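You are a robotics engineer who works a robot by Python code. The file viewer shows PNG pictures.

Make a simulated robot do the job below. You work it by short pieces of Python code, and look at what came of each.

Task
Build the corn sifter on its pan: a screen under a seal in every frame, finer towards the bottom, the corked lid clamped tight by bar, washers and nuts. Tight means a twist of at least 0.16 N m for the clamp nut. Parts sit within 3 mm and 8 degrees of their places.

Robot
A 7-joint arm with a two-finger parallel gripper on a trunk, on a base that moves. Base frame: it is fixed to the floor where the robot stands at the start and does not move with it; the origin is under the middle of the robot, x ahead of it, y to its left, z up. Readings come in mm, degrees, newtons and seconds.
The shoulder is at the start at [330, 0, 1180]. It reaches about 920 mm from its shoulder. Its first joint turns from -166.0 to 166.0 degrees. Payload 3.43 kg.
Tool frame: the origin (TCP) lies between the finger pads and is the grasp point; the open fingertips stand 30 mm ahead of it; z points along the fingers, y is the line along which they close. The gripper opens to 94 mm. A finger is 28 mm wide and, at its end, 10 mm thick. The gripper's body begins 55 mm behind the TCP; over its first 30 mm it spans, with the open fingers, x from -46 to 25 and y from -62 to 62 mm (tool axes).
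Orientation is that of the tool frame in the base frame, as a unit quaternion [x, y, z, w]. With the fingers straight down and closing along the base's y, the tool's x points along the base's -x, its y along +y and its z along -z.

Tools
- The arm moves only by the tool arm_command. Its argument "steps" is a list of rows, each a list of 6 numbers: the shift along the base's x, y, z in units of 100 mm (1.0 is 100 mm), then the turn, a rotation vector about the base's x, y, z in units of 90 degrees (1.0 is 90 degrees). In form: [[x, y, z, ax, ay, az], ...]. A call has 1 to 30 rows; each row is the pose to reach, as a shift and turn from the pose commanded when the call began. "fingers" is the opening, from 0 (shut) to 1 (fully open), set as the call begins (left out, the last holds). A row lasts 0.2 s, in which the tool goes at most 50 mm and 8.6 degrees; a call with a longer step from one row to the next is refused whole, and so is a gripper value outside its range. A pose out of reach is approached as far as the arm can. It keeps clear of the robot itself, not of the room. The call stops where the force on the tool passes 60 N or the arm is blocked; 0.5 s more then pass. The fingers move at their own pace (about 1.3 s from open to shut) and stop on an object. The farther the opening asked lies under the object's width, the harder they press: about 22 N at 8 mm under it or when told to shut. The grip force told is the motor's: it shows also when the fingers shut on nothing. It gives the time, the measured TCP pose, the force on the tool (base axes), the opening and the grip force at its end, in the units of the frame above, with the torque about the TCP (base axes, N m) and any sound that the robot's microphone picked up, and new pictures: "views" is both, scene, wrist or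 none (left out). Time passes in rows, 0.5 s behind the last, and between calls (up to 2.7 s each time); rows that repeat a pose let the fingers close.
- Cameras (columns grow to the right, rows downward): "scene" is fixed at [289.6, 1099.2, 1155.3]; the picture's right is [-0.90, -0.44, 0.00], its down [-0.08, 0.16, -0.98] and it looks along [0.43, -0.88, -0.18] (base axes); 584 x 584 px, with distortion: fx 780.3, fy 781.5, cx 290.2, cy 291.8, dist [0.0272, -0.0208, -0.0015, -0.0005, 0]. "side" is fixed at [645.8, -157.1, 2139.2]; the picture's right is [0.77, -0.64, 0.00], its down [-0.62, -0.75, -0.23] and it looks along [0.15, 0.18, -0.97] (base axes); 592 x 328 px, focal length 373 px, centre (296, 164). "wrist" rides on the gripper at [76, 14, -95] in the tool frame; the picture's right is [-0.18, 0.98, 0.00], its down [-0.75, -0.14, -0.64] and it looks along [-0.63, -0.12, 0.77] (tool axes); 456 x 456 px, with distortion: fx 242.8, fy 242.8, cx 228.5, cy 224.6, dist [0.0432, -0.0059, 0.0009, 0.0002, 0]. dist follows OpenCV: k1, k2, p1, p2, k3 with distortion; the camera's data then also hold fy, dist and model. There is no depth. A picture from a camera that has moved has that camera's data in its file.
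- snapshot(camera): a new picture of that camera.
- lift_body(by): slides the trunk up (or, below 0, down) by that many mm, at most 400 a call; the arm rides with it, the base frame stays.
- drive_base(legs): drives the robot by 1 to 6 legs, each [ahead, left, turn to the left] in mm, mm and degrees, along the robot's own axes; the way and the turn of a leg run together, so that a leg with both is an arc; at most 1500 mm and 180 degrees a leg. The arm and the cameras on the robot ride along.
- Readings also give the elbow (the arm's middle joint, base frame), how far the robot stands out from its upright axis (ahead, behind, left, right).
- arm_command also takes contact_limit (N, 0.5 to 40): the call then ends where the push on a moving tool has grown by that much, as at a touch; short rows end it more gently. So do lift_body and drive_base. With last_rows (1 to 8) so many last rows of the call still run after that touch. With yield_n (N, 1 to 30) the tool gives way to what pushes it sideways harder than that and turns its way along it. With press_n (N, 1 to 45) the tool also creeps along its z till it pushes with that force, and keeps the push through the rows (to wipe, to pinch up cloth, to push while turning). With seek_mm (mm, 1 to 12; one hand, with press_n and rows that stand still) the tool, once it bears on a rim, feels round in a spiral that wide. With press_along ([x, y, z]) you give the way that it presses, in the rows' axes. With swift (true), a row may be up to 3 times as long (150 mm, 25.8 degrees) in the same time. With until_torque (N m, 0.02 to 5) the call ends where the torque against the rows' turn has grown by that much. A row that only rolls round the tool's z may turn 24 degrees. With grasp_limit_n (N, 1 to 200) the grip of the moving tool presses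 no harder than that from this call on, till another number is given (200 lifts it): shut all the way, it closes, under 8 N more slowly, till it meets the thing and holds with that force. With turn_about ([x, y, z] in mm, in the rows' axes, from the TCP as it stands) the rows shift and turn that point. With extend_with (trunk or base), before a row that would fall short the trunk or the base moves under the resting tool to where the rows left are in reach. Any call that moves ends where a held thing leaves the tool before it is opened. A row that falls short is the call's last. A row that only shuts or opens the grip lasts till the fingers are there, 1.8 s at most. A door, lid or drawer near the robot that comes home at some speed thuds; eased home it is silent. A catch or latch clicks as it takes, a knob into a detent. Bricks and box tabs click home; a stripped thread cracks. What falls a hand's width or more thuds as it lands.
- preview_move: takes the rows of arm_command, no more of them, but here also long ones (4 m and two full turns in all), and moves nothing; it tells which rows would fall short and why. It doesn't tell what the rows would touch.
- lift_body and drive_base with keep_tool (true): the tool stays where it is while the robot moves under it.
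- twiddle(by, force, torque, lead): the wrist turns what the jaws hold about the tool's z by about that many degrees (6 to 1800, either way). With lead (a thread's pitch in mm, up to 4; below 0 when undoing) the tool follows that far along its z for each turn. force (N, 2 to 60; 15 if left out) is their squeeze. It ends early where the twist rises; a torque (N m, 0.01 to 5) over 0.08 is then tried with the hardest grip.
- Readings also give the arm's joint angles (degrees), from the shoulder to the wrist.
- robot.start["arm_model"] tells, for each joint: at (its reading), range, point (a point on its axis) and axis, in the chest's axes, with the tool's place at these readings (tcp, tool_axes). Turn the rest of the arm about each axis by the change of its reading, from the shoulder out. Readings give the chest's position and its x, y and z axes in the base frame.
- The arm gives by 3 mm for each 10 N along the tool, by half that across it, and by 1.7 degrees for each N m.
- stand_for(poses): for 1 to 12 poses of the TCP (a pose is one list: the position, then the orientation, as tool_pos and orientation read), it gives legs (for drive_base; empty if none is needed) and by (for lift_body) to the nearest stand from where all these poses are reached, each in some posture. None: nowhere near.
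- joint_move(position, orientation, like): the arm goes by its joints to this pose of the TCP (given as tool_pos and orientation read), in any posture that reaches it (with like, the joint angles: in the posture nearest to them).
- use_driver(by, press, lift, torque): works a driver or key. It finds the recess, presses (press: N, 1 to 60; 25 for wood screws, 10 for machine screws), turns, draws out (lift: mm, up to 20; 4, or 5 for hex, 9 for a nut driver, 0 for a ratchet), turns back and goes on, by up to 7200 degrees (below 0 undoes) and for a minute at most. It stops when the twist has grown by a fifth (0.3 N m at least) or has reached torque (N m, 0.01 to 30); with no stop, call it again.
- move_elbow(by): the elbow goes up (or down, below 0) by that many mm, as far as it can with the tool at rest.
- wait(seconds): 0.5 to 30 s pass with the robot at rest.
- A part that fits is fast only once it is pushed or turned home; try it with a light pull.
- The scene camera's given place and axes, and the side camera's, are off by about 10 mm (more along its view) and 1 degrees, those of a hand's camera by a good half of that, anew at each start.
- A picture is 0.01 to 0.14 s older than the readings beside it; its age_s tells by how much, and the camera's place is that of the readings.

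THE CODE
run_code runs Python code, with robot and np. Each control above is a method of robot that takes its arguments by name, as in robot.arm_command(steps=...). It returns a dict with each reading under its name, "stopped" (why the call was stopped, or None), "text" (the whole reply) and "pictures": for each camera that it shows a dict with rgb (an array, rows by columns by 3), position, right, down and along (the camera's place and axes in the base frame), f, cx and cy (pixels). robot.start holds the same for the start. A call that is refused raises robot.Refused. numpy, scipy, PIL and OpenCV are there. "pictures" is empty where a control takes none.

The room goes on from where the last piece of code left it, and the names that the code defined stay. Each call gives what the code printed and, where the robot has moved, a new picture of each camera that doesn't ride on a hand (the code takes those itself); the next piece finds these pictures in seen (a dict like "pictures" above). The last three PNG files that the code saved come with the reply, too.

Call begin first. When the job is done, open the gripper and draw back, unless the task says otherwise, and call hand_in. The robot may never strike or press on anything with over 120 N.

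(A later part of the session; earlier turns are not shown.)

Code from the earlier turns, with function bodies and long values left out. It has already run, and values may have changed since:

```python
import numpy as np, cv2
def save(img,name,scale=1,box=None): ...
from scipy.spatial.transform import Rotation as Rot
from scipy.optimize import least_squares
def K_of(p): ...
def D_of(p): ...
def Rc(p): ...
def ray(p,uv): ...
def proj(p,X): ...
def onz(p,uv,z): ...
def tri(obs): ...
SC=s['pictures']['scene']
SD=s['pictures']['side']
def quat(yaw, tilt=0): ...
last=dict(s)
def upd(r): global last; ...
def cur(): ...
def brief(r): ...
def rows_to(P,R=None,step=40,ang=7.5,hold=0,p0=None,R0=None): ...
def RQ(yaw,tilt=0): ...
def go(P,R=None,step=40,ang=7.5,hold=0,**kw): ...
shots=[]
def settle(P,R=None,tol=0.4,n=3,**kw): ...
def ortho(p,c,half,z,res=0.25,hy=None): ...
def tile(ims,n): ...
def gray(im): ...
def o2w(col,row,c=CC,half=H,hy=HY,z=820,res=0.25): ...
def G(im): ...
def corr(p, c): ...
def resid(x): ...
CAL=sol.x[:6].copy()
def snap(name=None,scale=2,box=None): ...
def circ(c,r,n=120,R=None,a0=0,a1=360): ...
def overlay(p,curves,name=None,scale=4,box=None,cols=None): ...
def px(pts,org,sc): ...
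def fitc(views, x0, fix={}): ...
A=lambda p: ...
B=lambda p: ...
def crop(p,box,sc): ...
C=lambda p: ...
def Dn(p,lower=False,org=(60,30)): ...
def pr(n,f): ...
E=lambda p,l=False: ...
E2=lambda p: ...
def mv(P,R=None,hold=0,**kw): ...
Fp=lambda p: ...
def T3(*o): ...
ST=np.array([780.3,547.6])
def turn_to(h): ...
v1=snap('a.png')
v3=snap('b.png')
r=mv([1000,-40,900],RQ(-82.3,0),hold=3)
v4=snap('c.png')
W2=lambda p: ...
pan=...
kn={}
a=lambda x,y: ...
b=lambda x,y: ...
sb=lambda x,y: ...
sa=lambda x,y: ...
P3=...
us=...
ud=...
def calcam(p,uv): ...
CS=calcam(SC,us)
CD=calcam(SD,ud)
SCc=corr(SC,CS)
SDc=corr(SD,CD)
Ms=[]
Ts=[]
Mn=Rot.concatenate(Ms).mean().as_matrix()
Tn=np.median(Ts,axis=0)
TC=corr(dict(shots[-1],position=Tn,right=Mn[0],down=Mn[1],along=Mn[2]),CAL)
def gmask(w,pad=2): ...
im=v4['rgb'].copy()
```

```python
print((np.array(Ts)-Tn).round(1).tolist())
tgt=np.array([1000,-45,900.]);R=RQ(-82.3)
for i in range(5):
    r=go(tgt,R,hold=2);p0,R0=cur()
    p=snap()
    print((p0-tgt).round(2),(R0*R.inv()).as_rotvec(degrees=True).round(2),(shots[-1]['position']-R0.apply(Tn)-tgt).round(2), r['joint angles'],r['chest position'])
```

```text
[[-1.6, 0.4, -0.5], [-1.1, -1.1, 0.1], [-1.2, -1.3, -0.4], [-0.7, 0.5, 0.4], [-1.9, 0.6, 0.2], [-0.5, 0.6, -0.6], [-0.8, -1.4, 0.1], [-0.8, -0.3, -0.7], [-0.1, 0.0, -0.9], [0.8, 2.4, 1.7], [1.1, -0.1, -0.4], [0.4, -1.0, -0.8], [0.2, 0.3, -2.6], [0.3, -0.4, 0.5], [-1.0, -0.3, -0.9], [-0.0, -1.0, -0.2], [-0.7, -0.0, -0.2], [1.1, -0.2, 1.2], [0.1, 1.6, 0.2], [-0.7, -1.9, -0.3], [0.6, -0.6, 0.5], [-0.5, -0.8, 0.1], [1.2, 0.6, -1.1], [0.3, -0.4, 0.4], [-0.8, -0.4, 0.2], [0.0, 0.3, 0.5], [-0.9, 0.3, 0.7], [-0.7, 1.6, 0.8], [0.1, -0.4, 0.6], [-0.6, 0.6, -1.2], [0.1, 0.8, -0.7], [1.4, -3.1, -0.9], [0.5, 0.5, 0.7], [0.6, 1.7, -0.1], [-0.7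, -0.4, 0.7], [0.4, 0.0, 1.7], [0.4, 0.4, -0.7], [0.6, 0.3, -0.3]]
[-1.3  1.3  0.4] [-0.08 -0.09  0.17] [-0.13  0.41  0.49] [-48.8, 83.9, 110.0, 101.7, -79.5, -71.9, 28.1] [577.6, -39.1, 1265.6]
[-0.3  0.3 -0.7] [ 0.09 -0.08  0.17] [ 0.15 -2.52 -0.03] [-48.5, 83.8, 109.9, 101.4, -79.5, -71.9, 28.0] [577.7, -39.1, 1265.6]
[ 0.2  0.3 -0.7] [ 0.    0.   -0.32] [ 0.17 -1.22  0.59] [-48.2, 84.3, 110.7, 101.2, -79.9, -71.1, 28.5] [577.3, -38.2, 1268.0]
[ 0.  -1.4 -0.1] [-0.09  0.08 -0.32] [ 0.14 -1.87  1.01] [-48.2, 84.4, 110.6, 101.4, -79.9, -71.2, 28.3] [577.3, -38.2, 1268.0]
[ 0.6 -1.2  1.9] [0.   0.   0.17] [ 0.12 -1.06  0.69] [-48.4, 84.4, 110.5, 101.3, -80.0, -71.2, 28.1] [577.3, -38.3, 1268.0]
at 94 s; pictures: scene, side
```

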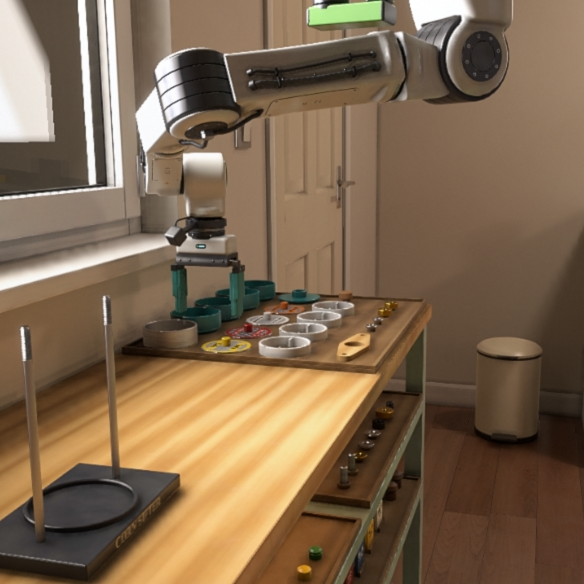

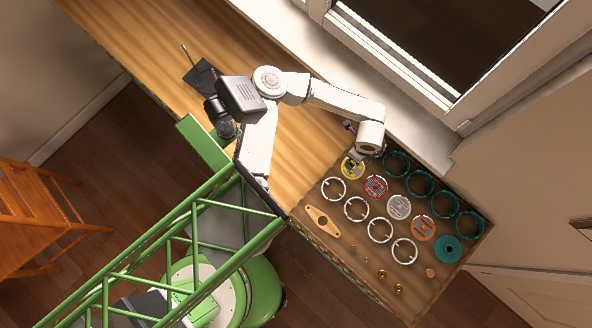

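```python
from scipy.ndimage import map_coordinates, gaussian_filter
TCM=Rc(TC);TCP_=np.array(TC['position'])
def camat(p,P,R):
    q=dict(p);M=TCM@R.as_matrix().T
    q['right'],q['down'],q['along']=M;q['position']=np.array(P)+R.apply(TCP_);q['tcp']=np.array(P);q['R']=R;q['w']=last['grip_width'];return q
def measured():
    p=robot.snapshot(camera='wrist')['pictures']['wrist']
    Rm=Rot.from_matrix(Rc(p).T@Mn);P0,R0=cur()
    R=Rot.concatenate([Rm,R0]).mean()
    return (P0+np.array(p['position'])-Rm.apply(Tn))/2,R
def sync():
    global CP,CR
    CP,CR=measured()
def look():
    p=robot.snapshot(camera='wrist')['pictures']['wrist']
    q=camat(p,CP,CR);q['raw']=corr(p,CAL);return q
def move(P=None,R=None,d=None,hold=1,step=40,ang=7.5,check=True,quiet=False,ok_stop=False,**kw):
    global CP,CR
    if d is not None:P=CP+np.array(d,float)
    if P is None:P=CP
    if R is None:R=CR
    P=np.array(P,float)
    rows=rows_to(P,R,step,ang,hold,CP,CR)
    if check and (np.linalg.norm(P-CP)>15 or (R*CR.inv()).magnitude()>0.1):
        t=robot.preview_move(steps=rows[:len(rows)-hold])['text']
        if not t.startswith('every row'): print('PREVIEW',t);raise Exception('not reachable')
    r=upd(robot.arm_command(steps=rows,**kw))
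    if r['stopped']:
        sync()
        if not ok_stop: print('STOP',r['stopped']);brief(r);raise Exception('stopped')
    else:
        CP,CR=P,R
        e=np.array(r['tool_pos'])-P
        if np.linalg.norm(e)>4 and not quiet: print('off by',e.round(1))
    return r
def edges(p,c,r,n=90,search=4,pol=0,arc=None,mask=True,R=None,ch=None,minG=3):
    # returns image points of strongest edge near projected circle; pol +1: brighter outside, -1 darker outside
    a0,a1=arc if arc else (0,360)
    P=circ(c,r,n,R,a0,a1);Q=circ(c,r+0.5,n,R,a0,a1);Tt=circ(c,r,n,R,a0+0.5,a1+0.5)
    uv=proj(p,P);t=proj(p,Tt)-uv;t/=np.linalg.norm(t,axis=1)[:,None];nr=np.c_[t[:,1],-t[:,0]]
    nr*=np.sign(((proj(p,Q)-uv)*nr).sum(1))[:,None]
    if '_g' not in p: p['_g']=gaussian_filter(p['rgb'].astype(float),(0.6,0.6,0))
    g=p['_g'];m=gmask(p['w'],3) if mask and 'w' in p else None
    ss=np.arange(-search-1,search+1.01,0.25);out=[]
    Hh,Ww=g.shape[:2]
    for u,nn,tt in zip(uv,nr,t):
        pts=u+ss[:,None]*nn
        if pts.min()<2 or pts[:,0].max()>Ww-3 or pts[:,1].max()>Hh-3: continue
        if m is not None and m[int(round(u[1])),int(round(u[0]))]: continue
        prof=np.mean([[map_coordinates(g[...,k],[(pts+o*tt)[:,1],(pts+o*tt)[:,0]],order=1) for k in range(3)] for o in(-1,0,1)],axis=0)
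        dp=(prof[:,4:]-prof[:,:-4]);s2=ss[2:-2]
        if ch is not None: sc=np.array(ch,float)@dp
        elif pol: sc=pol*dp.mean(0)
        else: sc=np.linalg.norm(dp,axis=0)/1.7
        i=np.argmax(sc)
        if i==0 or i==len(sc)-1 or sc[i]<minG: continue
        den=sc[i-1]-2*sc[i]+sc[i+1];off=0.5*(sc[i-1]-sc[i+1])/den if den<0 else 0
        out.append(u+(s2[i]+off*0.25)*nn)
    return np.array(out).reshape(-1,2)
def autofit(views,x0,fix={},searches=(6,3,2),**kw):
    x=np.array(x0,float)
    for i,v in fix.items():x[i]=v
    for sr in searches:
        vs=[(p,edges(p,x[:3],x[3],search=sr,**kw)) for p in views];vs=[v for v in vs if len(v[1])]
        x,e=fitc(vs,x,fix)
    return x,e,sum(len(v[1]) for v in vs)
sync();CR=RQ(-82.3)
for d in [(0,0,0),(0.5,0,0),(0.5,0,0),(0,0.5,0),(0,0.5,0),(-1,0,0),(0,-1,0),(0,0,20),(0,0,-20)]:
    move(d=d,hold=1);p=look()
    f=autofit([p],[976.6,-58.4,811,43.5],{2:811},ch=(-.5,-.5,1));q=dict(p['raw'],w=94);f2=autofit([q],[976.6,-58.4,811,43.5],{2:811},ch=(-.5,-.5,1))
    print(d,f[0].round(2),round(f[1],2),f[2],f2[0].round(2))
```

```text
(0, 0, 0) [975.34 -60.77 811.    43.25] 0.09 90 [975.4  -60.47 811.    43.04]
(0.5, 0, 0) [975.82 -60.76 811.    43.25] 0.08 90 [975.39 -60.47 811.    43.05]
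(0.5, 0, 0) [975.3  -60.86 811.    43.25] 0.06 89 [976.56 -59.75 811.    42.98]
(0, 0.5, 0) [975.25 -60.08 811.    43.13] 0.06 90 [976.52 -59.68 811.    42.97]
(0, 0.5, 0) [975.36 -60.81 811.    43.2 ] 0.06 90 [975.5  -58.2  811.    43.07]
(-1, 0, 0) [975.58 -61.57 811.    43.3 ] 0.07 90 [975.6  -59.25 811.    42.96]
(0, -1, 0) [976.   -60.83 811.    43.16] 0.06 90 [974.86 -57.79 811.    43.01]
(0, 0, 20) [975.3  -61.13 811.    43.09] 0.1 90 [974.91 -58.98 811.    43.02]
(0, 0, -20) [975.33 -61.15 811.    43.17] 0.09 90 [976.91 -58.98 811.    42.9 ]
at 99 s; pictures: scene, side
```

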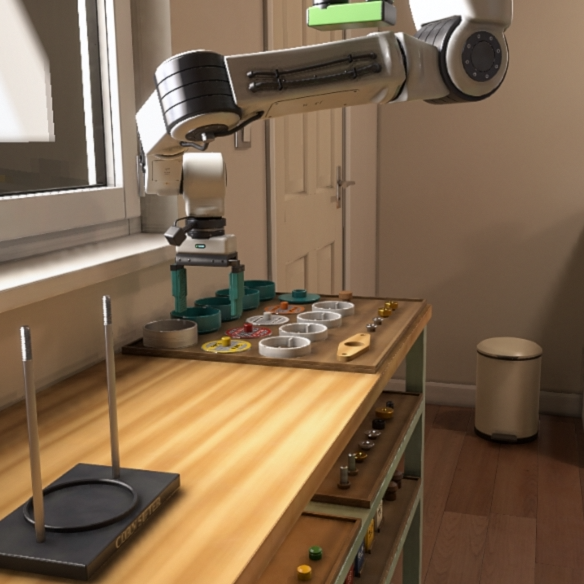

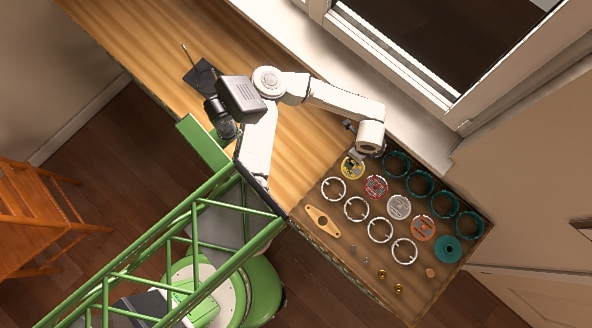

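```python
offs=[]
_move=move
def move(*a,**k):
    r=_move(*a,**k)
    if r['stopped']: offs.clear()
    elif np.linalg.norm(r['force'])<2.5:
        offs.append(np.r_[np.array(r['tool_pos'])-CP,(Rot.from_quat(r['orientation'])*CR.inv()).as_rotvec(degrees=True)])
    return r
def trim(n=8):
    global CP,CR
    if not offs: return
    o=np.mean(offs[-n:],axis=0);CP=CP+o[:3];CR=Rot.from_rotvec(o[3:],degrees=True)*CR
    for i in range(len(offs)): offs[i]=offs[i]-o
    return o.round(2)
YW=-82
def ty(yaw): return np.array([-np.sin(np.radians(yaw)),np.cos(np.radians(yaw)),0])
move([1010,-48,895],RQ(YW),fingers=0.25,hold=4)
move(d=(5,0,0));move(d=(5,0,0));move(d=(5,0,-5));print(trim())
move([1030,-52,890],RQ(YW),hold=2)
p=look();brief(last)
f=autofit([p],[1084,-44.4,841.5,47],{2:841.5},searches=(4,3,2));print(f)
overlay(p,[circ(f[0][:3],f[0][3])],'a.png',4,(170,30,456,280))
```

```text
[0.05 1.55 0.4  0.11 0.17 0.19]
pos [1029.3, -53.3, 888.0] q [0.655, 0.756, 0.0, -0.002] F [-0.9, 0.4, 0.2] T [0.0, -0.04, 0.0] w 23.5 0.0 stop None J [-44.9, 83.2, 110.0, 94.5, -81.3, -70.9, 31.2] elb [854.7, 206.1, 1208.5] {}
(array([1084.39556819,  -45.10766018,  841.5       ,   48.62020597]), np.float64(0.1886685862694032), 70)
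at 103 s; pictures: scene, side, a.png
```

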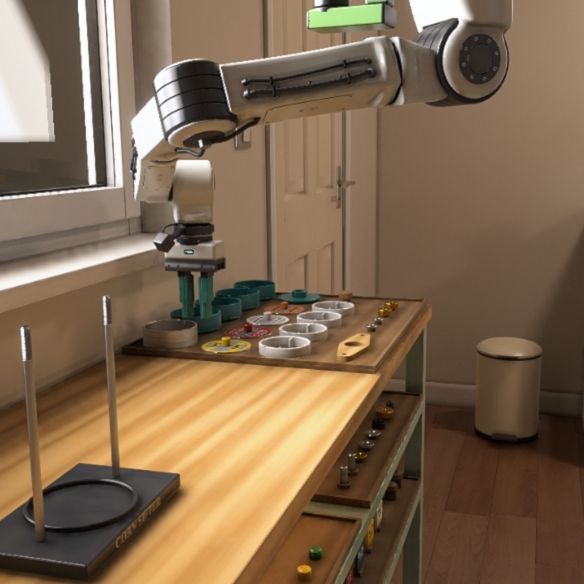

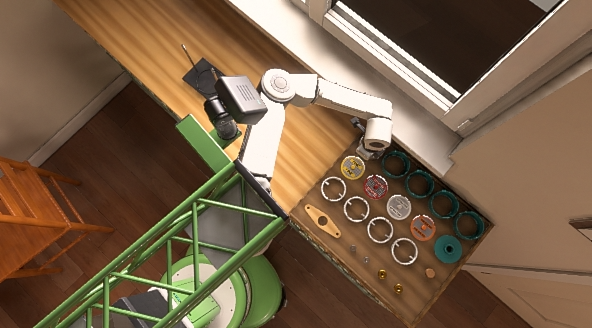

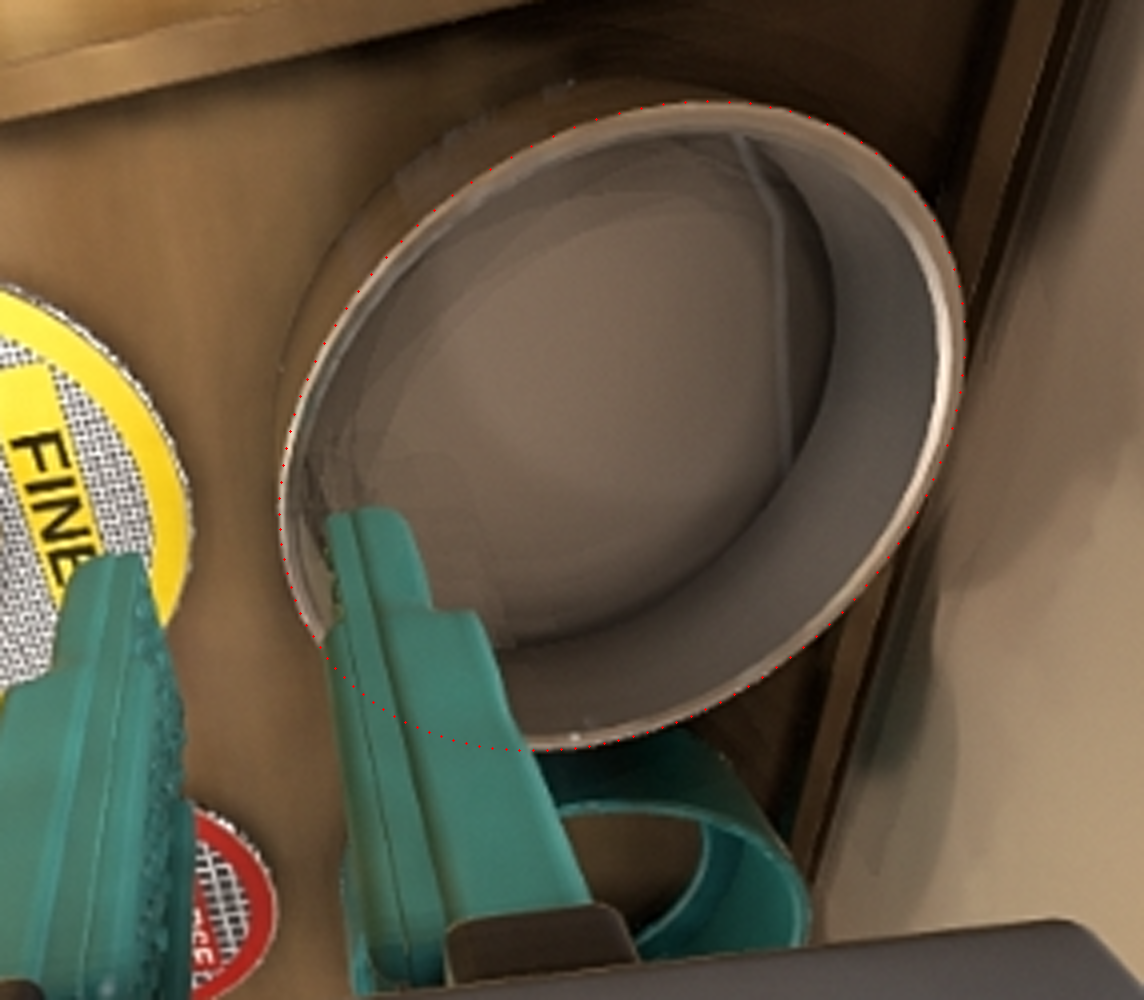

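```python
c=np.array([1084.0,-45.0,0]);g=c-45.5*ty(YW)
pv=[p]
move([g[0],g[1],880],hold=2,contact_limit=5);pv.append(look())
move([g[0],g[1],852],hold=2,contact_limit=4,step=10);pv.append(look());brief(last)
f=autofit(pv,[1084,-44.4,842,48.4],searches=(3,2,2));print(f)
for q in pv: print(autofit([q],f[0],{3:f[0][3]},searches=(2,2)))
overlay(pv[-1],[circ(f[0][:3],f[0][3])],'a.png',4,(150,30,456,300))
```

```text
pos [1040.5, -51.1, 851.5] q [0.655, 0.756, 0.0, -0.002] F [-0.2, 0.4, 0.1] T [0.01, 0.01, 0.01] w 23.5 0.0 stop None J [-43.5, 79.3, 111.4, 89.1, -79.0, -69.0, 33.7] elb [858.7, 190.7, 1181.7] {}
(array([1083.56269371,  -45.98349553,  840.98108001,   48.82951464]), np.float64(0.34494794662544775), 204)
(array([1084.62234714,  -45.43732649,  840.82421514,   48.82951464]), np.float64(0.2922786231549703), 72)
(array([1083.35955453,  -45.78891032,  841.36581871,   48.82951464]), np.float64(0.20391480585514918), 71)
(array([1083.35028047,  -46.07258018,  840.93529643,   48.82951464]), np.float64(0.18586465539883182), 70)
at 106 s; pictures: scene, side, a.png
```

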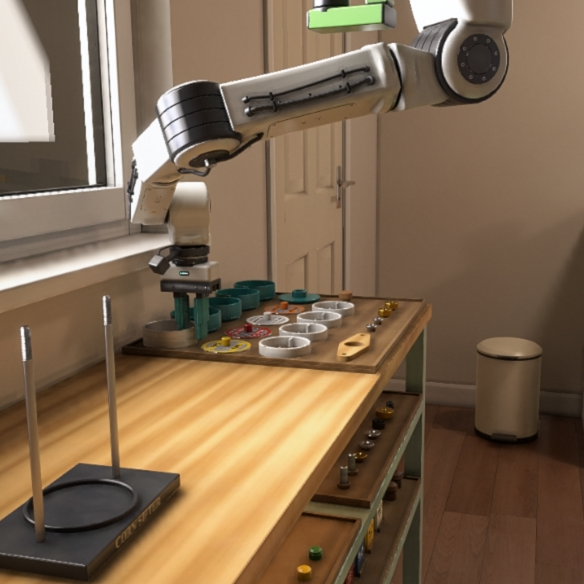

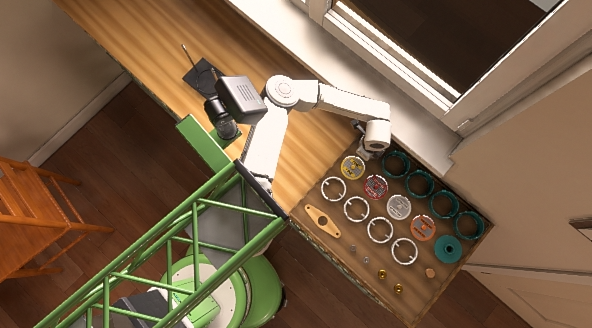

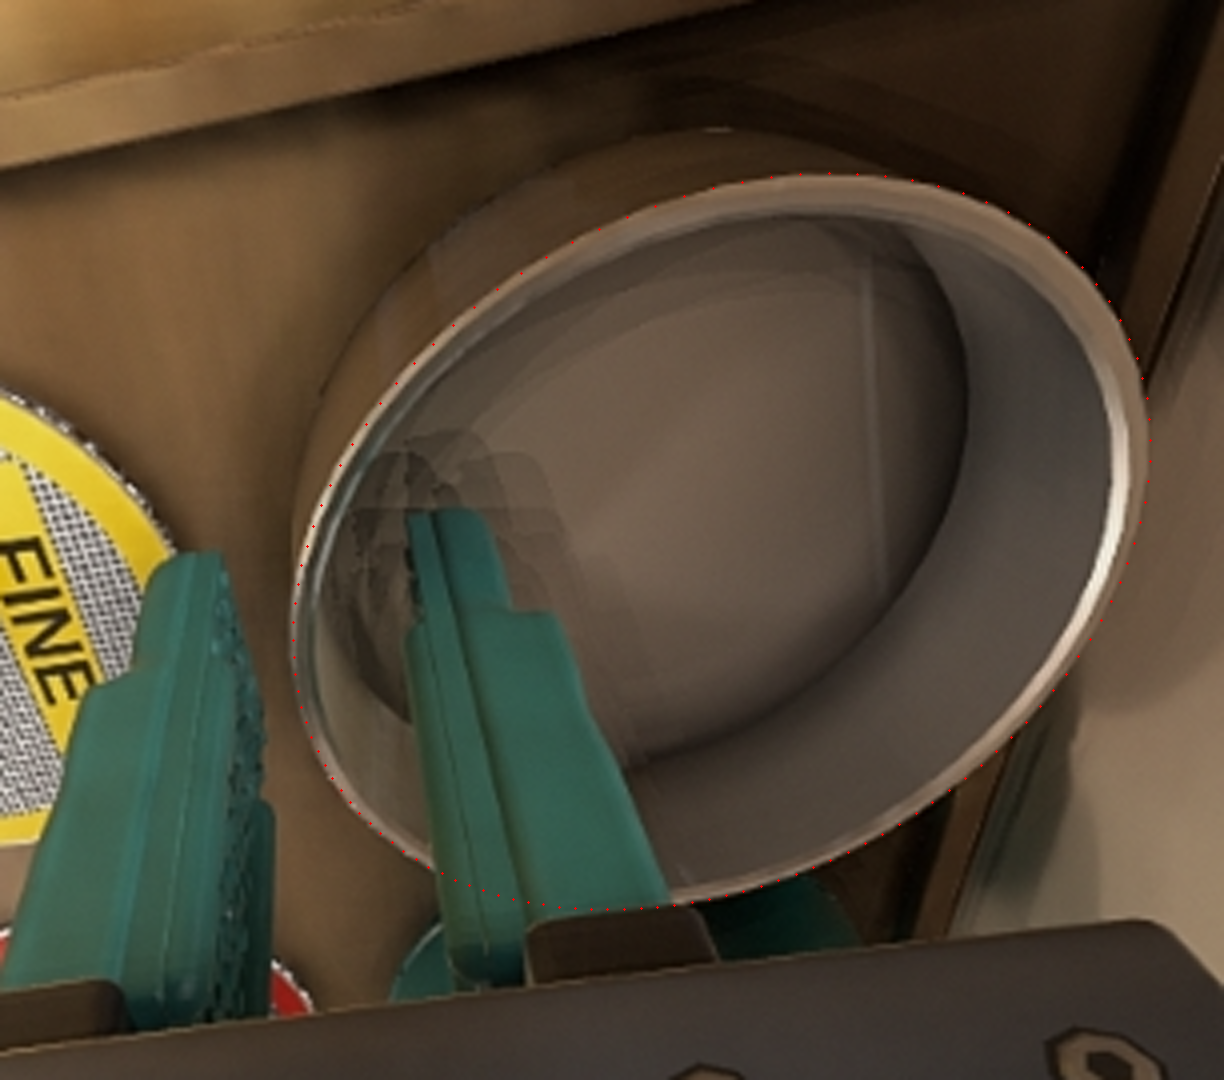

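```python
c=np.array([1083.4,-46.0,0]);g=c-45.8*ty(YW)
move([g[0],g[1],852])
r=move(fingers=0,hold=6);brief(r)
r=move(d=(0,0,8),step=4,hold=2);brief(r)
p=look()
def fit3d(p,c,r,R=None,searches=(4,2,2),free_r=False,**kw):
    # circle with free centre and tilt; returns centre, tilt rotvec(deg), r, err, n
    x=np.r_[np.array(c,float),0,0,r]
    R0=R or Rot.identity()
    for sr in searches:
        Rr=Rot.from_rotvec([x[3],x[4],0],degrees=True)*R0
        uv=edges(p,x[:3],x[5],search=sr,R=Rr,**kw);d=ray(p,uv);o=np.array(p['position'])
        def f(y):
            n=(Rot.from_rotvec([y[3],y[4],0],degrees=True)*R0).apply([0,0,1]);t=((y[:3]-o)@n)/(d@n)
            return np.linalg.norm(o+d*t[:,None]-y[:3],axis=1)-r
        s_=least_squares(f,x[:5],loss='soft_l1',f_scale=0.2);x[:5]=s_.x
    return x[:3],x[3:5],np.abs(s_.fun).mean(),len(uv)
print(fit3d(pv[-1],[1083.4,-46,841],48.7))
f=fit3d(p,[1083.4,-46,849],48.7);print(f,CR.inv().apply(f[0]-CP))
overlay(p,[circ(f[0],48.7,R=Rot.from_rotvec([*f[1],0],degrees=True))],'a.png',4,(150,30,456,300))
```

```text
pos [1038.0, -52.5, 851.8] q [0.654, 0.757, 0.0, -0.001] F [-0.2, 0.0, 1.2] T [-0.01, -0.03, 0.02] w 4.4 22.2 stop None J [-43.6, 79.4, 111.4, 89.5, -78.8, -69.0, 33.3] elb [857.7, 190.4, 1184.2] {}
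pos [1038.6, -53.4, 858.6] q [0.655, 0.756, -0.002, -0.001] F [0.1, 0.7, -1.1] T [0.0, 0.07, 0.01] w 4.4 22.1 stop None J [-43.6, 79.8, 110.9, 90.1, -79.3, -69.7, 33.2] elb [861.4, 195.6, 1184.4] {}
(array([1083.28089353,  -45.85095588,  841.22120243]), array([-0.20795466,  0.27293386]), np.float64(0.23557948921717076), 70)
(array([1086.20581155,  -47.62858633,  845.19643459]), array([-3.3062337,  0.282402 ]), np.float64(0.2621507484077876), 60) [-2.00323053 48.35185018 14.80356541]
at 109 s; pictures: scene, side, a.png
```

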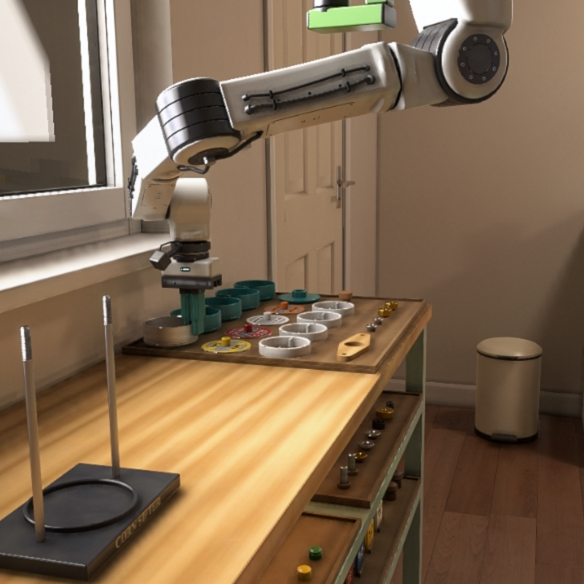

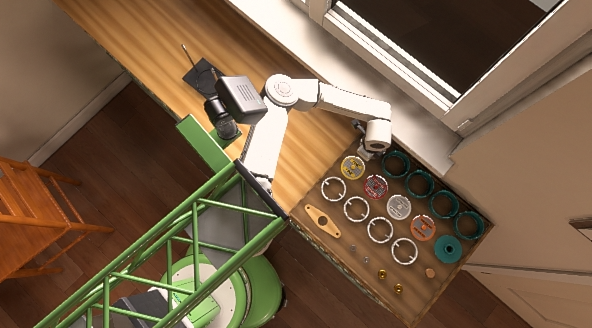

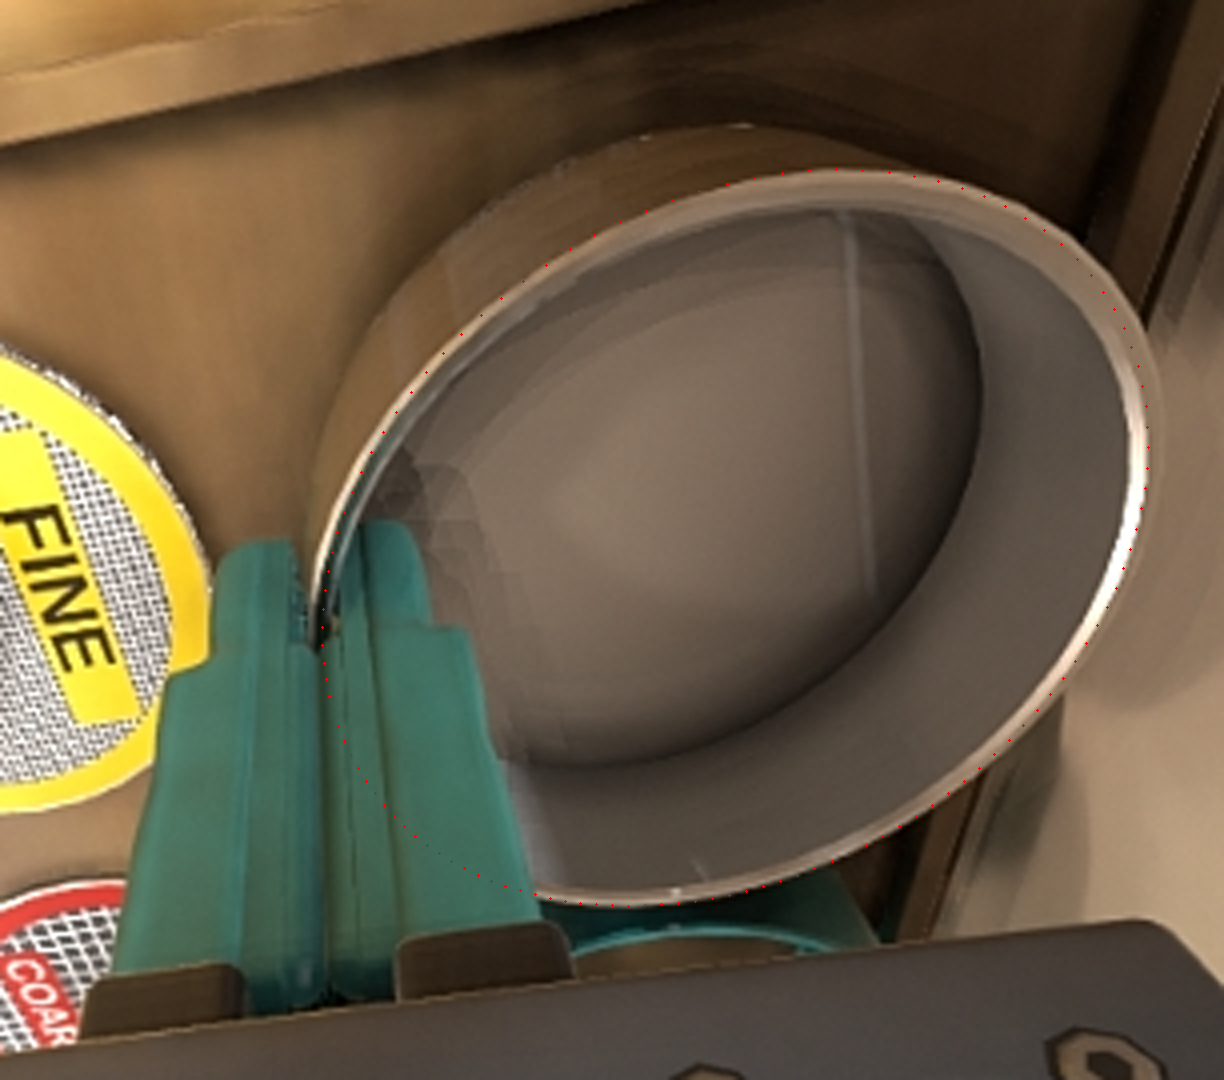

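```python
N=np.array([0.990,0.141,0]);U=np.array([-0.141,0.990,0])
move(d=-10*N+[0,0,25],step=10,hold=0)
move(d=-70*N+[0,0,15],step=25,hold=0)
move(d=-30*N+150*U+[0,0,30],hold=3);brief(last)
p=look()
c0=CP+CR.apply([0,46,11.5])
f=fit3d(p,c0,48.7,searches=(3,2,2));print(f,CR.inv().apply(f[0]-CP))
overlay(p,[circ(f[0],48.7,R=Rot.from_rotvec([*f[1],0],degrees=True))],'a.png',4,(150,30,456,300))
```

```text
pos [907.1, 79.7, 928.9] q [0.655, 0.756, -0.001, -0.002] F [-1.0, 0.0, -1.0] T [0.04, 0.05, -0.01] w 4.1 21.7 stop None J [-76.4, 83.0, 107.4, 117.1, -75.7, -78.2, 40.2] elb [686.2, 311.9, 1211.6] {}
(array([956.93673339,  85.03216681, 913.05806084]), array([-0.62658381, -3.14306689]), np.float64(0.36117335006585083), 62) [-2.4379565  49.07934983 16.94193916]
at 113 s; pictures: scene, side, a.png
```

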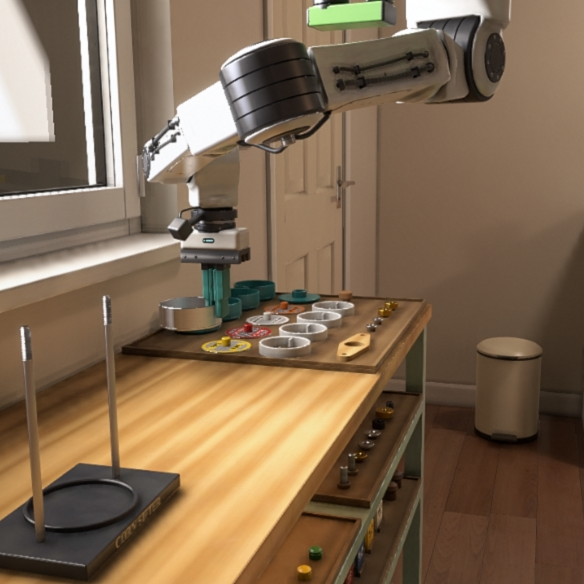

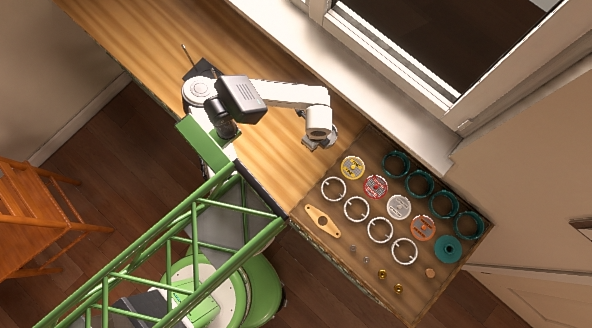

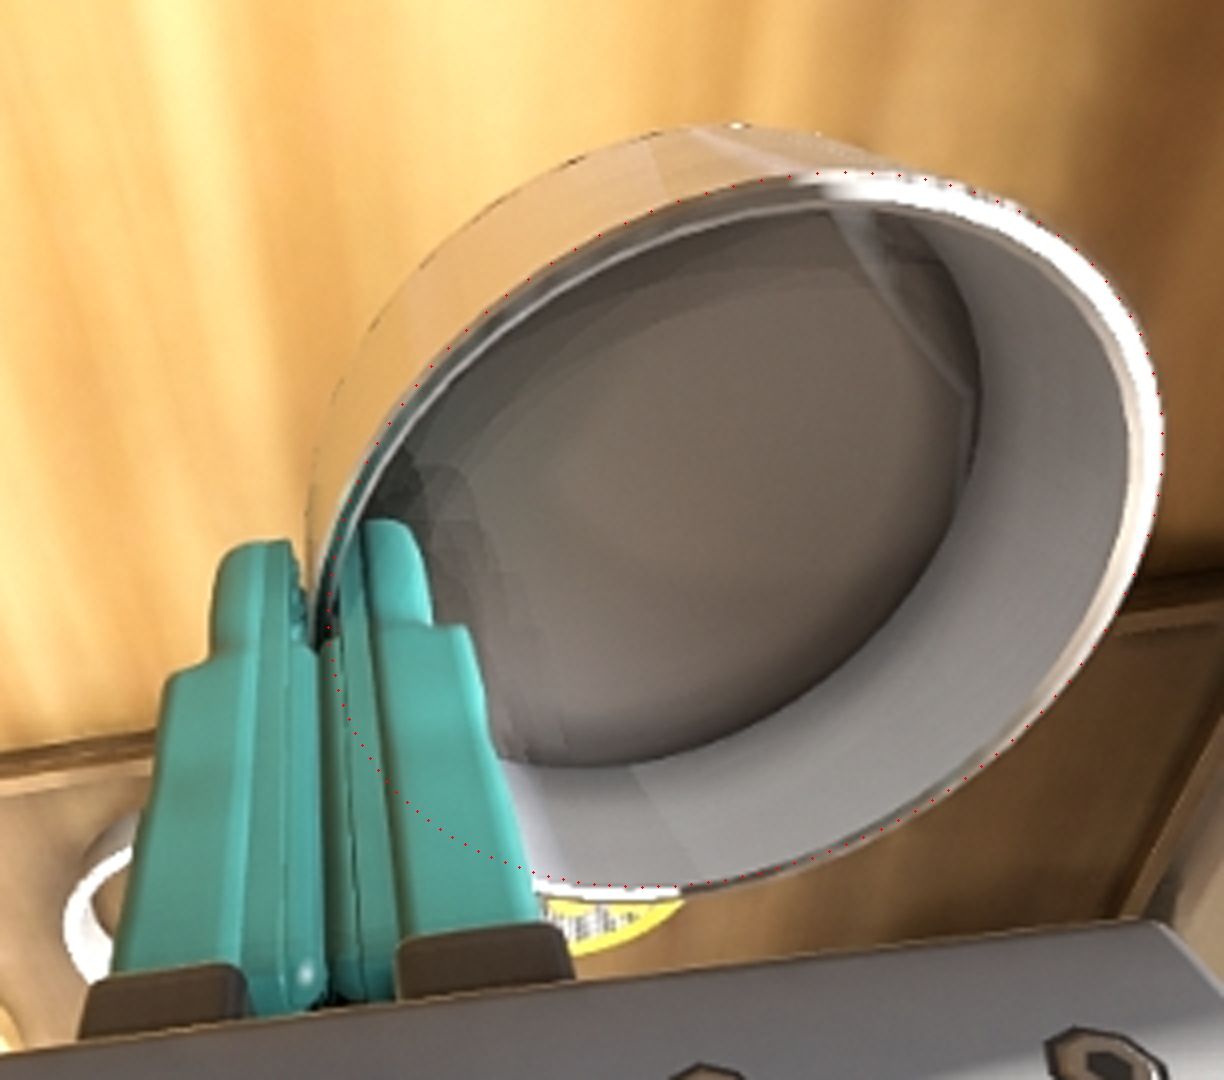

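```python
def fitbody(p,sets,c0,tiltw=0.05):
    # sets: list of (uv, dz, r) circles sharing an axis; returns centre, tilt
    o=np.array(p['position'])
    def f(y):
        n=Rot.from_rotvec([y[3],y[4],0],degrees=True).apply([0,0,1]);out=[]
        for uv,dz,r in sets:
            d=ray(p,np.atleast_2d(uv));c=y[:3]+n*dz;t=((c-o)@n)/(d@n)
            out.append(np.linalg.norm(o+d*t[:,None]-c,axis=1)-r)
        return np.r_[np.concatenate(out),y[3:5]*tiltw]
    s_=least_squares(f,np.r_[c0,0,0],loss='soft_l1',f_scale=0.2)
    return s_.x[:3],s_.x[3:5],np.abs(s_.fun).mean()
Z=lambda p:px(p,(150,30),4)
rim=Z([(1164,430),(1140,575),(1060,700),(900,822),(750,881),(620,901),(540,893),(850,171),(1000,200),(1110,295),(700,193),(550,265),(400,400),(320,560)])
bot=Z([(730,125),(650,135),(575,160),(425,265),(372,328),(330,410)])
for r_ in (48,48.5):
  for sets in ([(rim,0,r_)],[(rim,0,r_),(bot,-32,r_)]):
    f=fitbody(p,sets,c0);print(r_,f,CR.inv().apply(f[0]-CP).round(2))
```

```text
48 (array([953.98604371,  86.88081108, 919.32412078]), array([ 0.5965043 , -0.64388229]), np.float64(0.24652311256590262)) [-0.2  46.41 10.68]
48 (array([954.02484353,  86.79825838, 919.15313224]), array([ 0.41657998, -0.67969841]), np.float64(0.2078645951834566)) [-0.28 46.44 10.85]
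48.5 (array([954.46296571,  86.20206903, 918.2453495 ]), array([ 0.59445766, -0.64129572]), np.float64(0.24888687470020782)) [-0.94 46.79 11.75]
48.5 (array([954.46953245,  86.1421378 , 918.14073325]), array([ 0.48464165, -0.62640915]), np.float64(0.20668014589672834)) [-1.   46.79 11.86]
at 113 s; pictures: none, as the robot has not moved
```

```python
def turn(h):
    global CP,CR
    turn_to(h);offs.clear();sync()
def yawof(R):
    y=R.apply([0,1,0]);return np.degrees(np.arctan2(-y[0],y[1]))
move([920,-170,1100],hold=0)
turn(60);brief(last);print(yawof(CR))
YS=-65
hp=np.array([-0.4,46.5,11.])
def tcp_for(c,h,R): return np.array(c,float)-R.apply(h)
P=tcp_for([ST[0],ST[1],0],hp,RQ(YS));print(P)
move([P[0],P[1],1090],RQ(YS),hold=2);brief(last)
for z in (1080,1070,1060): move([P[0],P[1],z],hold=1)
print(trim())
move([P[0],P[1],1060],RQ(YS),hold=2)
p=look()
overlay(p,[circ([*ST,817],49),circ([768.6,614.6,1010.3],4,20),circ([791.8,480.5,1010.3],4,20)],'a.png',2.5,(0,0,456,330))
```

```text
pos [696.8, 466.7, 1100.8] q [0.195, 0.981, 0.0, 0.001] F [0.5, -0.1, -1.0] T [-0.04, 0.02, 0.02] w 4.2 22.0 stop None J [-35.4, 90.4, 84.0, 118.1, -93.1, -95.1, 0.7] elb [402.8, 615.6, 1272.5] {}
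-22.48899604260025
[737.9876406  528.31077394  11.        ]
pos [737.2, 526.5, 1090.2] q [0.537, 0.844, 0.001, 0.002] F [-0.2, -0.4, -1.6] T [-0.01, 0.04, -0.01] w 4.2 22.5 stop None J [-33.2, 88.7, 84.5, 104.7, -90.0, -95.3, 54.5] elb [420.1, 614.7, 1265.7] {}
[-0.69 -0.99  0.62 -0.03 -0.25  0.07]
at 123 s; pictures: scene, side, a.png
```

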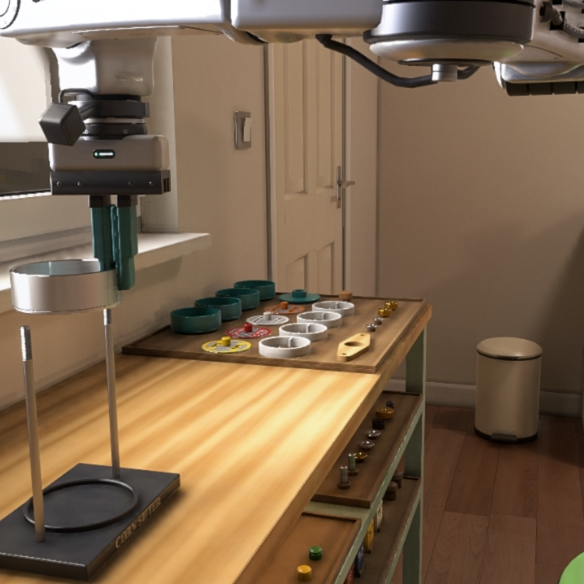

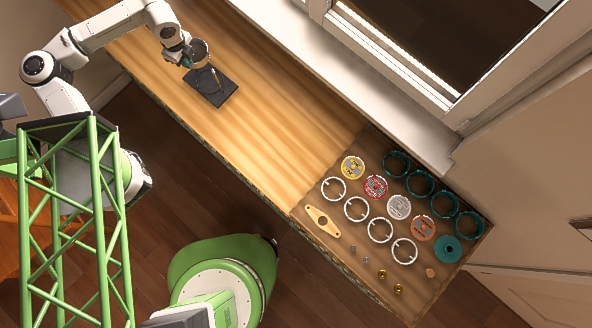

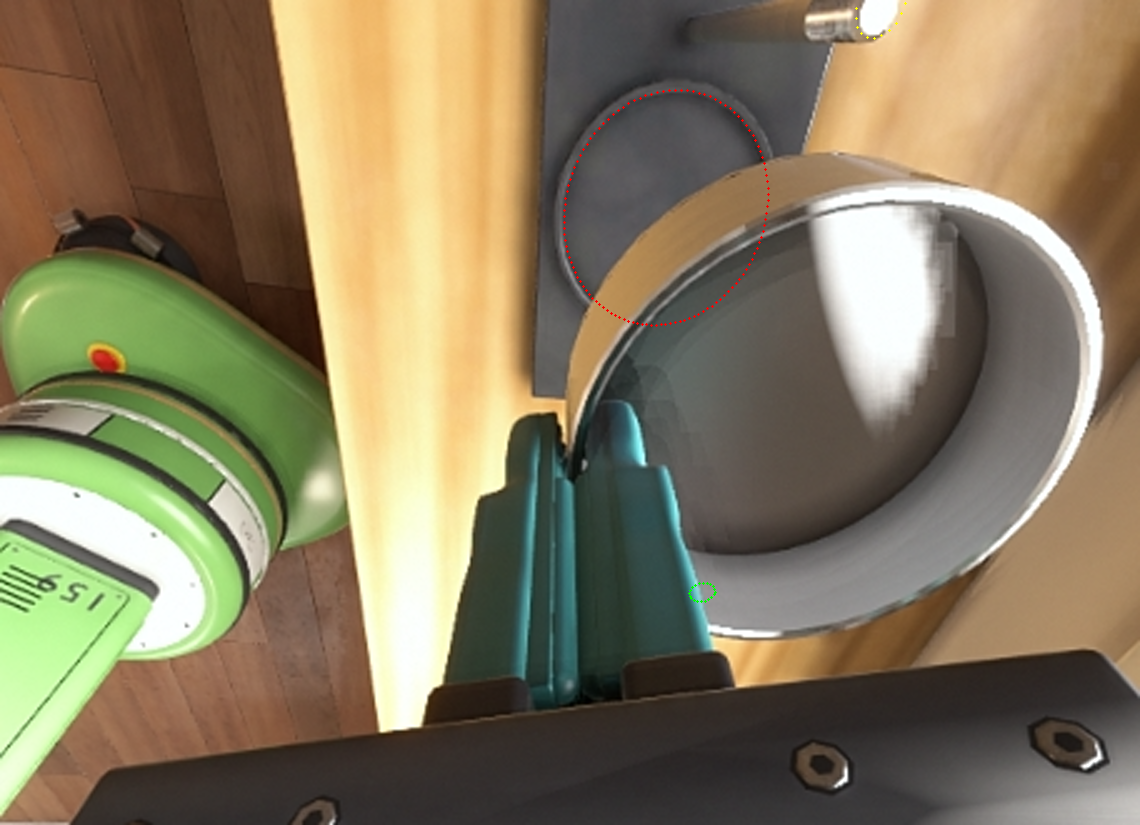

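```python
move([P[0],P[1],960],hold=1,contact_limit=4)
move([P[0],P[1],900],hold=2,contact_limit=4);brief(last)
p=look()
overlay(p,[circ([*ST,817],49),circ([*ST,821],52.5)],'a.png',4,(150,20,456,280))
sc=robot.snapshot(camera='scene')['pictures']['scene'];save(sc['rgb'],'b.png',3,(0,130,300,584))
```

```text
pos [738.5, 526.8, 899.7] q [0.537, 0.843, -0.001, 0.0] F [0.5, 1.1, -0.8] T [-0.04, 0.06, 0.01] w 4.2 22.1 stop None J [-32.9, 75.8, 100.6, 99.1, -74.2, -82.2, 57.3] elb [422.2, 598.8, 1159.9] {}
at 130 s; pictures: scene, side, a.png, b.png
```

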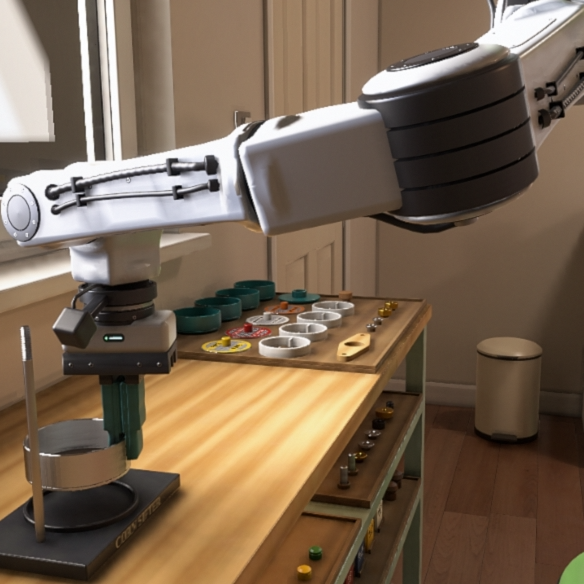

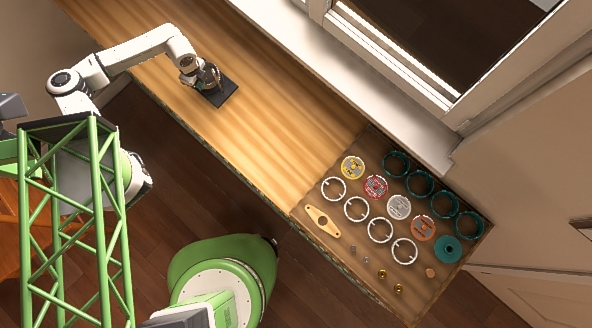

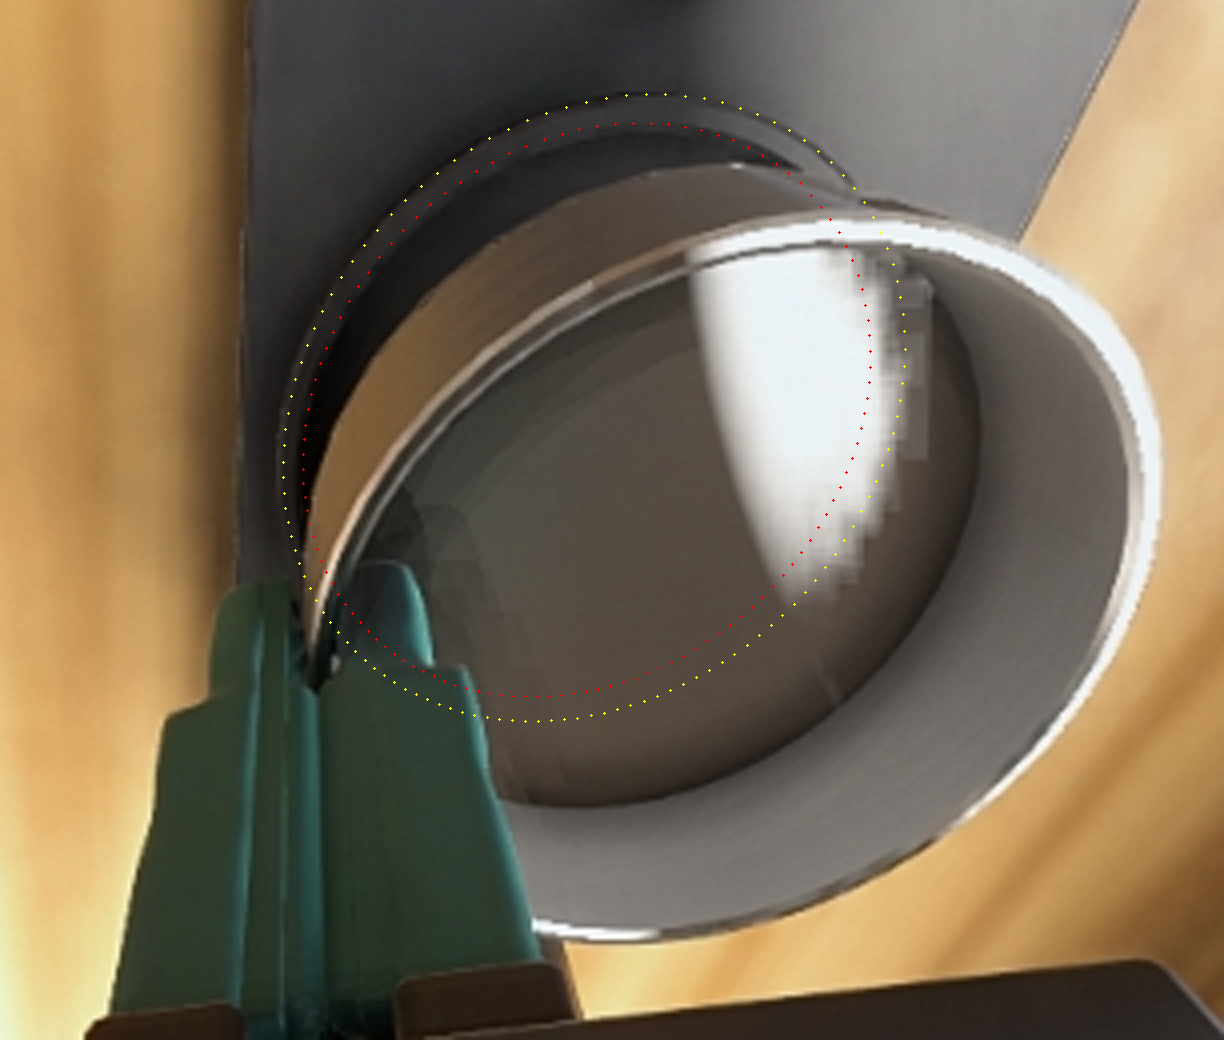

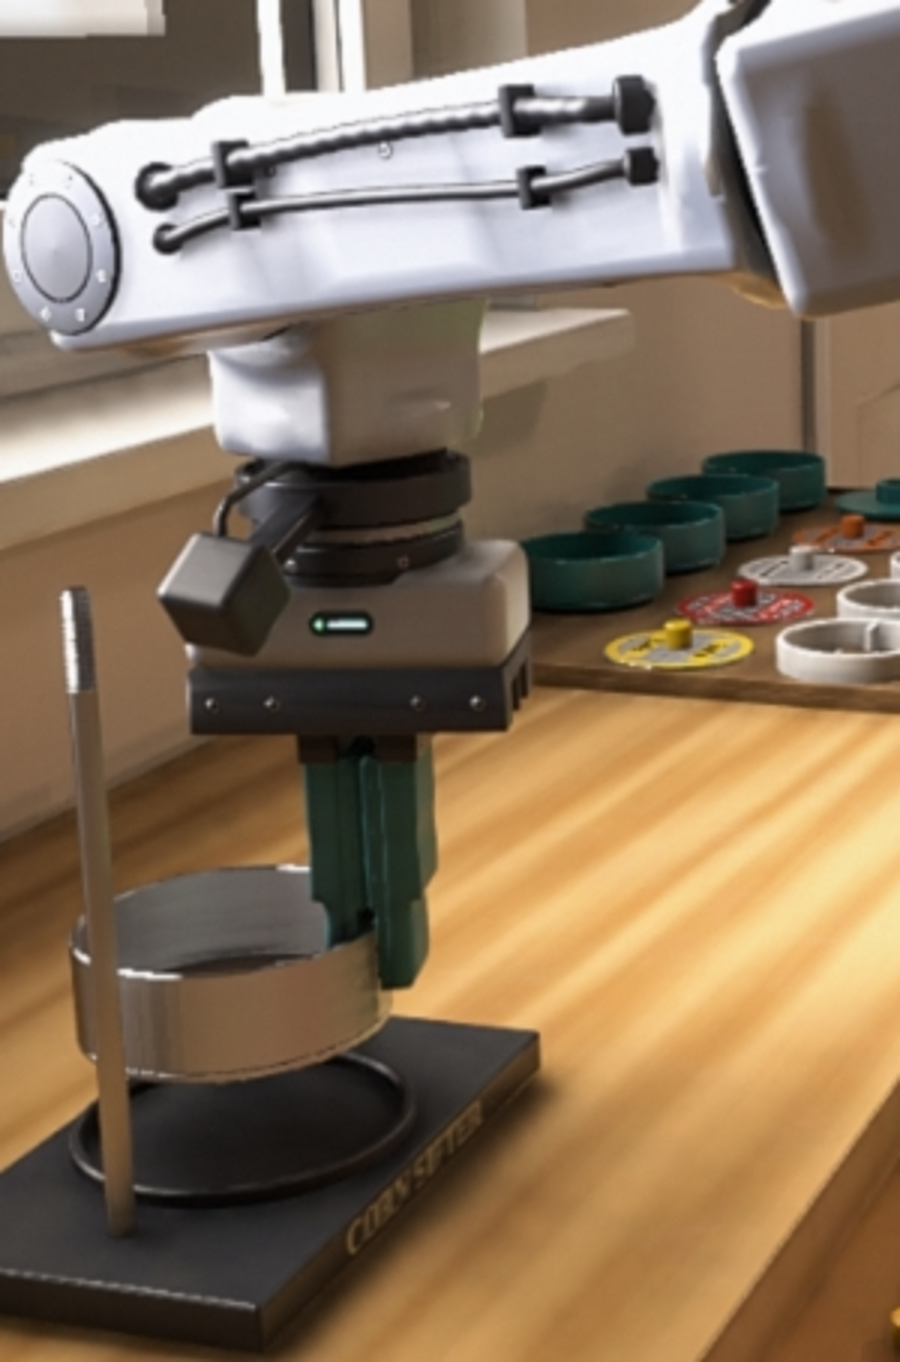

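```python
Z2=lambda p:px(p,(150,20),4)
o_=Z2([(276,460),(298,335),(398,205),(520,123),(650,91),(780,120),(845,175)])
for fx in ({2:820},{2:820,3:53},{2:820,3:52.5}): pr('ring out',fitc([(p,o_)],[*ST,820,53],fx))
pr('ring in',fitc([(p,Z2([(640,132),(720,138),(790,165),(500,165),(400,238),(330,340),(303,450)]))],[*ST,821,49],{2:821}))
move([P[0]-0.3,P[1]-0.3,868],hold=1,contact_limit=3,step=10);brief(last)
r=move([CP[0],CP[1],855],hold=1,contact_limit=3,step=1.5,ok_stop=True);brief(last);print(CP)
p=look()
overlay(p,[circ([*ST,821],53)],'a.png',4,(150,20,456,280))
sc=robot.snapshot(camera='scene')['pictures']['scene'];save(sc['rgb'],'b.png',6,(0,440,200,584))
```

```text
ring out [780.9 546.1 820.   54.2] 0.32
ring out [779.9 547.3 820.   53. ] 0.44
ring out [779.5 547.8 820.   52.5] 0.55
ring in [780.6 547.  821.   49.5] 0.28
pos [737.7, 528.2, 866.6] q [0.537, 0.843, -0.001, 0.0] F [0.7, -1.3, -2.2] T [-0.06, 0.09, -0.02] w 4.2 21.5 stop None J [-32.8, 73.0, 102.7, 96.7, -71.3, -80.0, 58.4] elb [422.3, 592.7, 1139.9] {}
pos [739.5, 528.9, 861.8] q [0.537, 0.843, -0.001, 0.0] F [0.5, -1.0, -1.4] T [-0.05, 0.03, -0.03] w 4.2 21.4 stop stopped in row 6: the force on the tool changed by as much as was asked; the commanded pose now lies on the row's line, as far along as the tool got J [-32.7, 72.5, 102.9, 96.3, -70.9, -79.7, 58.6] elb [421.5, 594.5, 1135.7] {}
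[739.04883339 528.52137224 861.87398555]
at 134 s; pictures: scene, side, a.png, b.png
```

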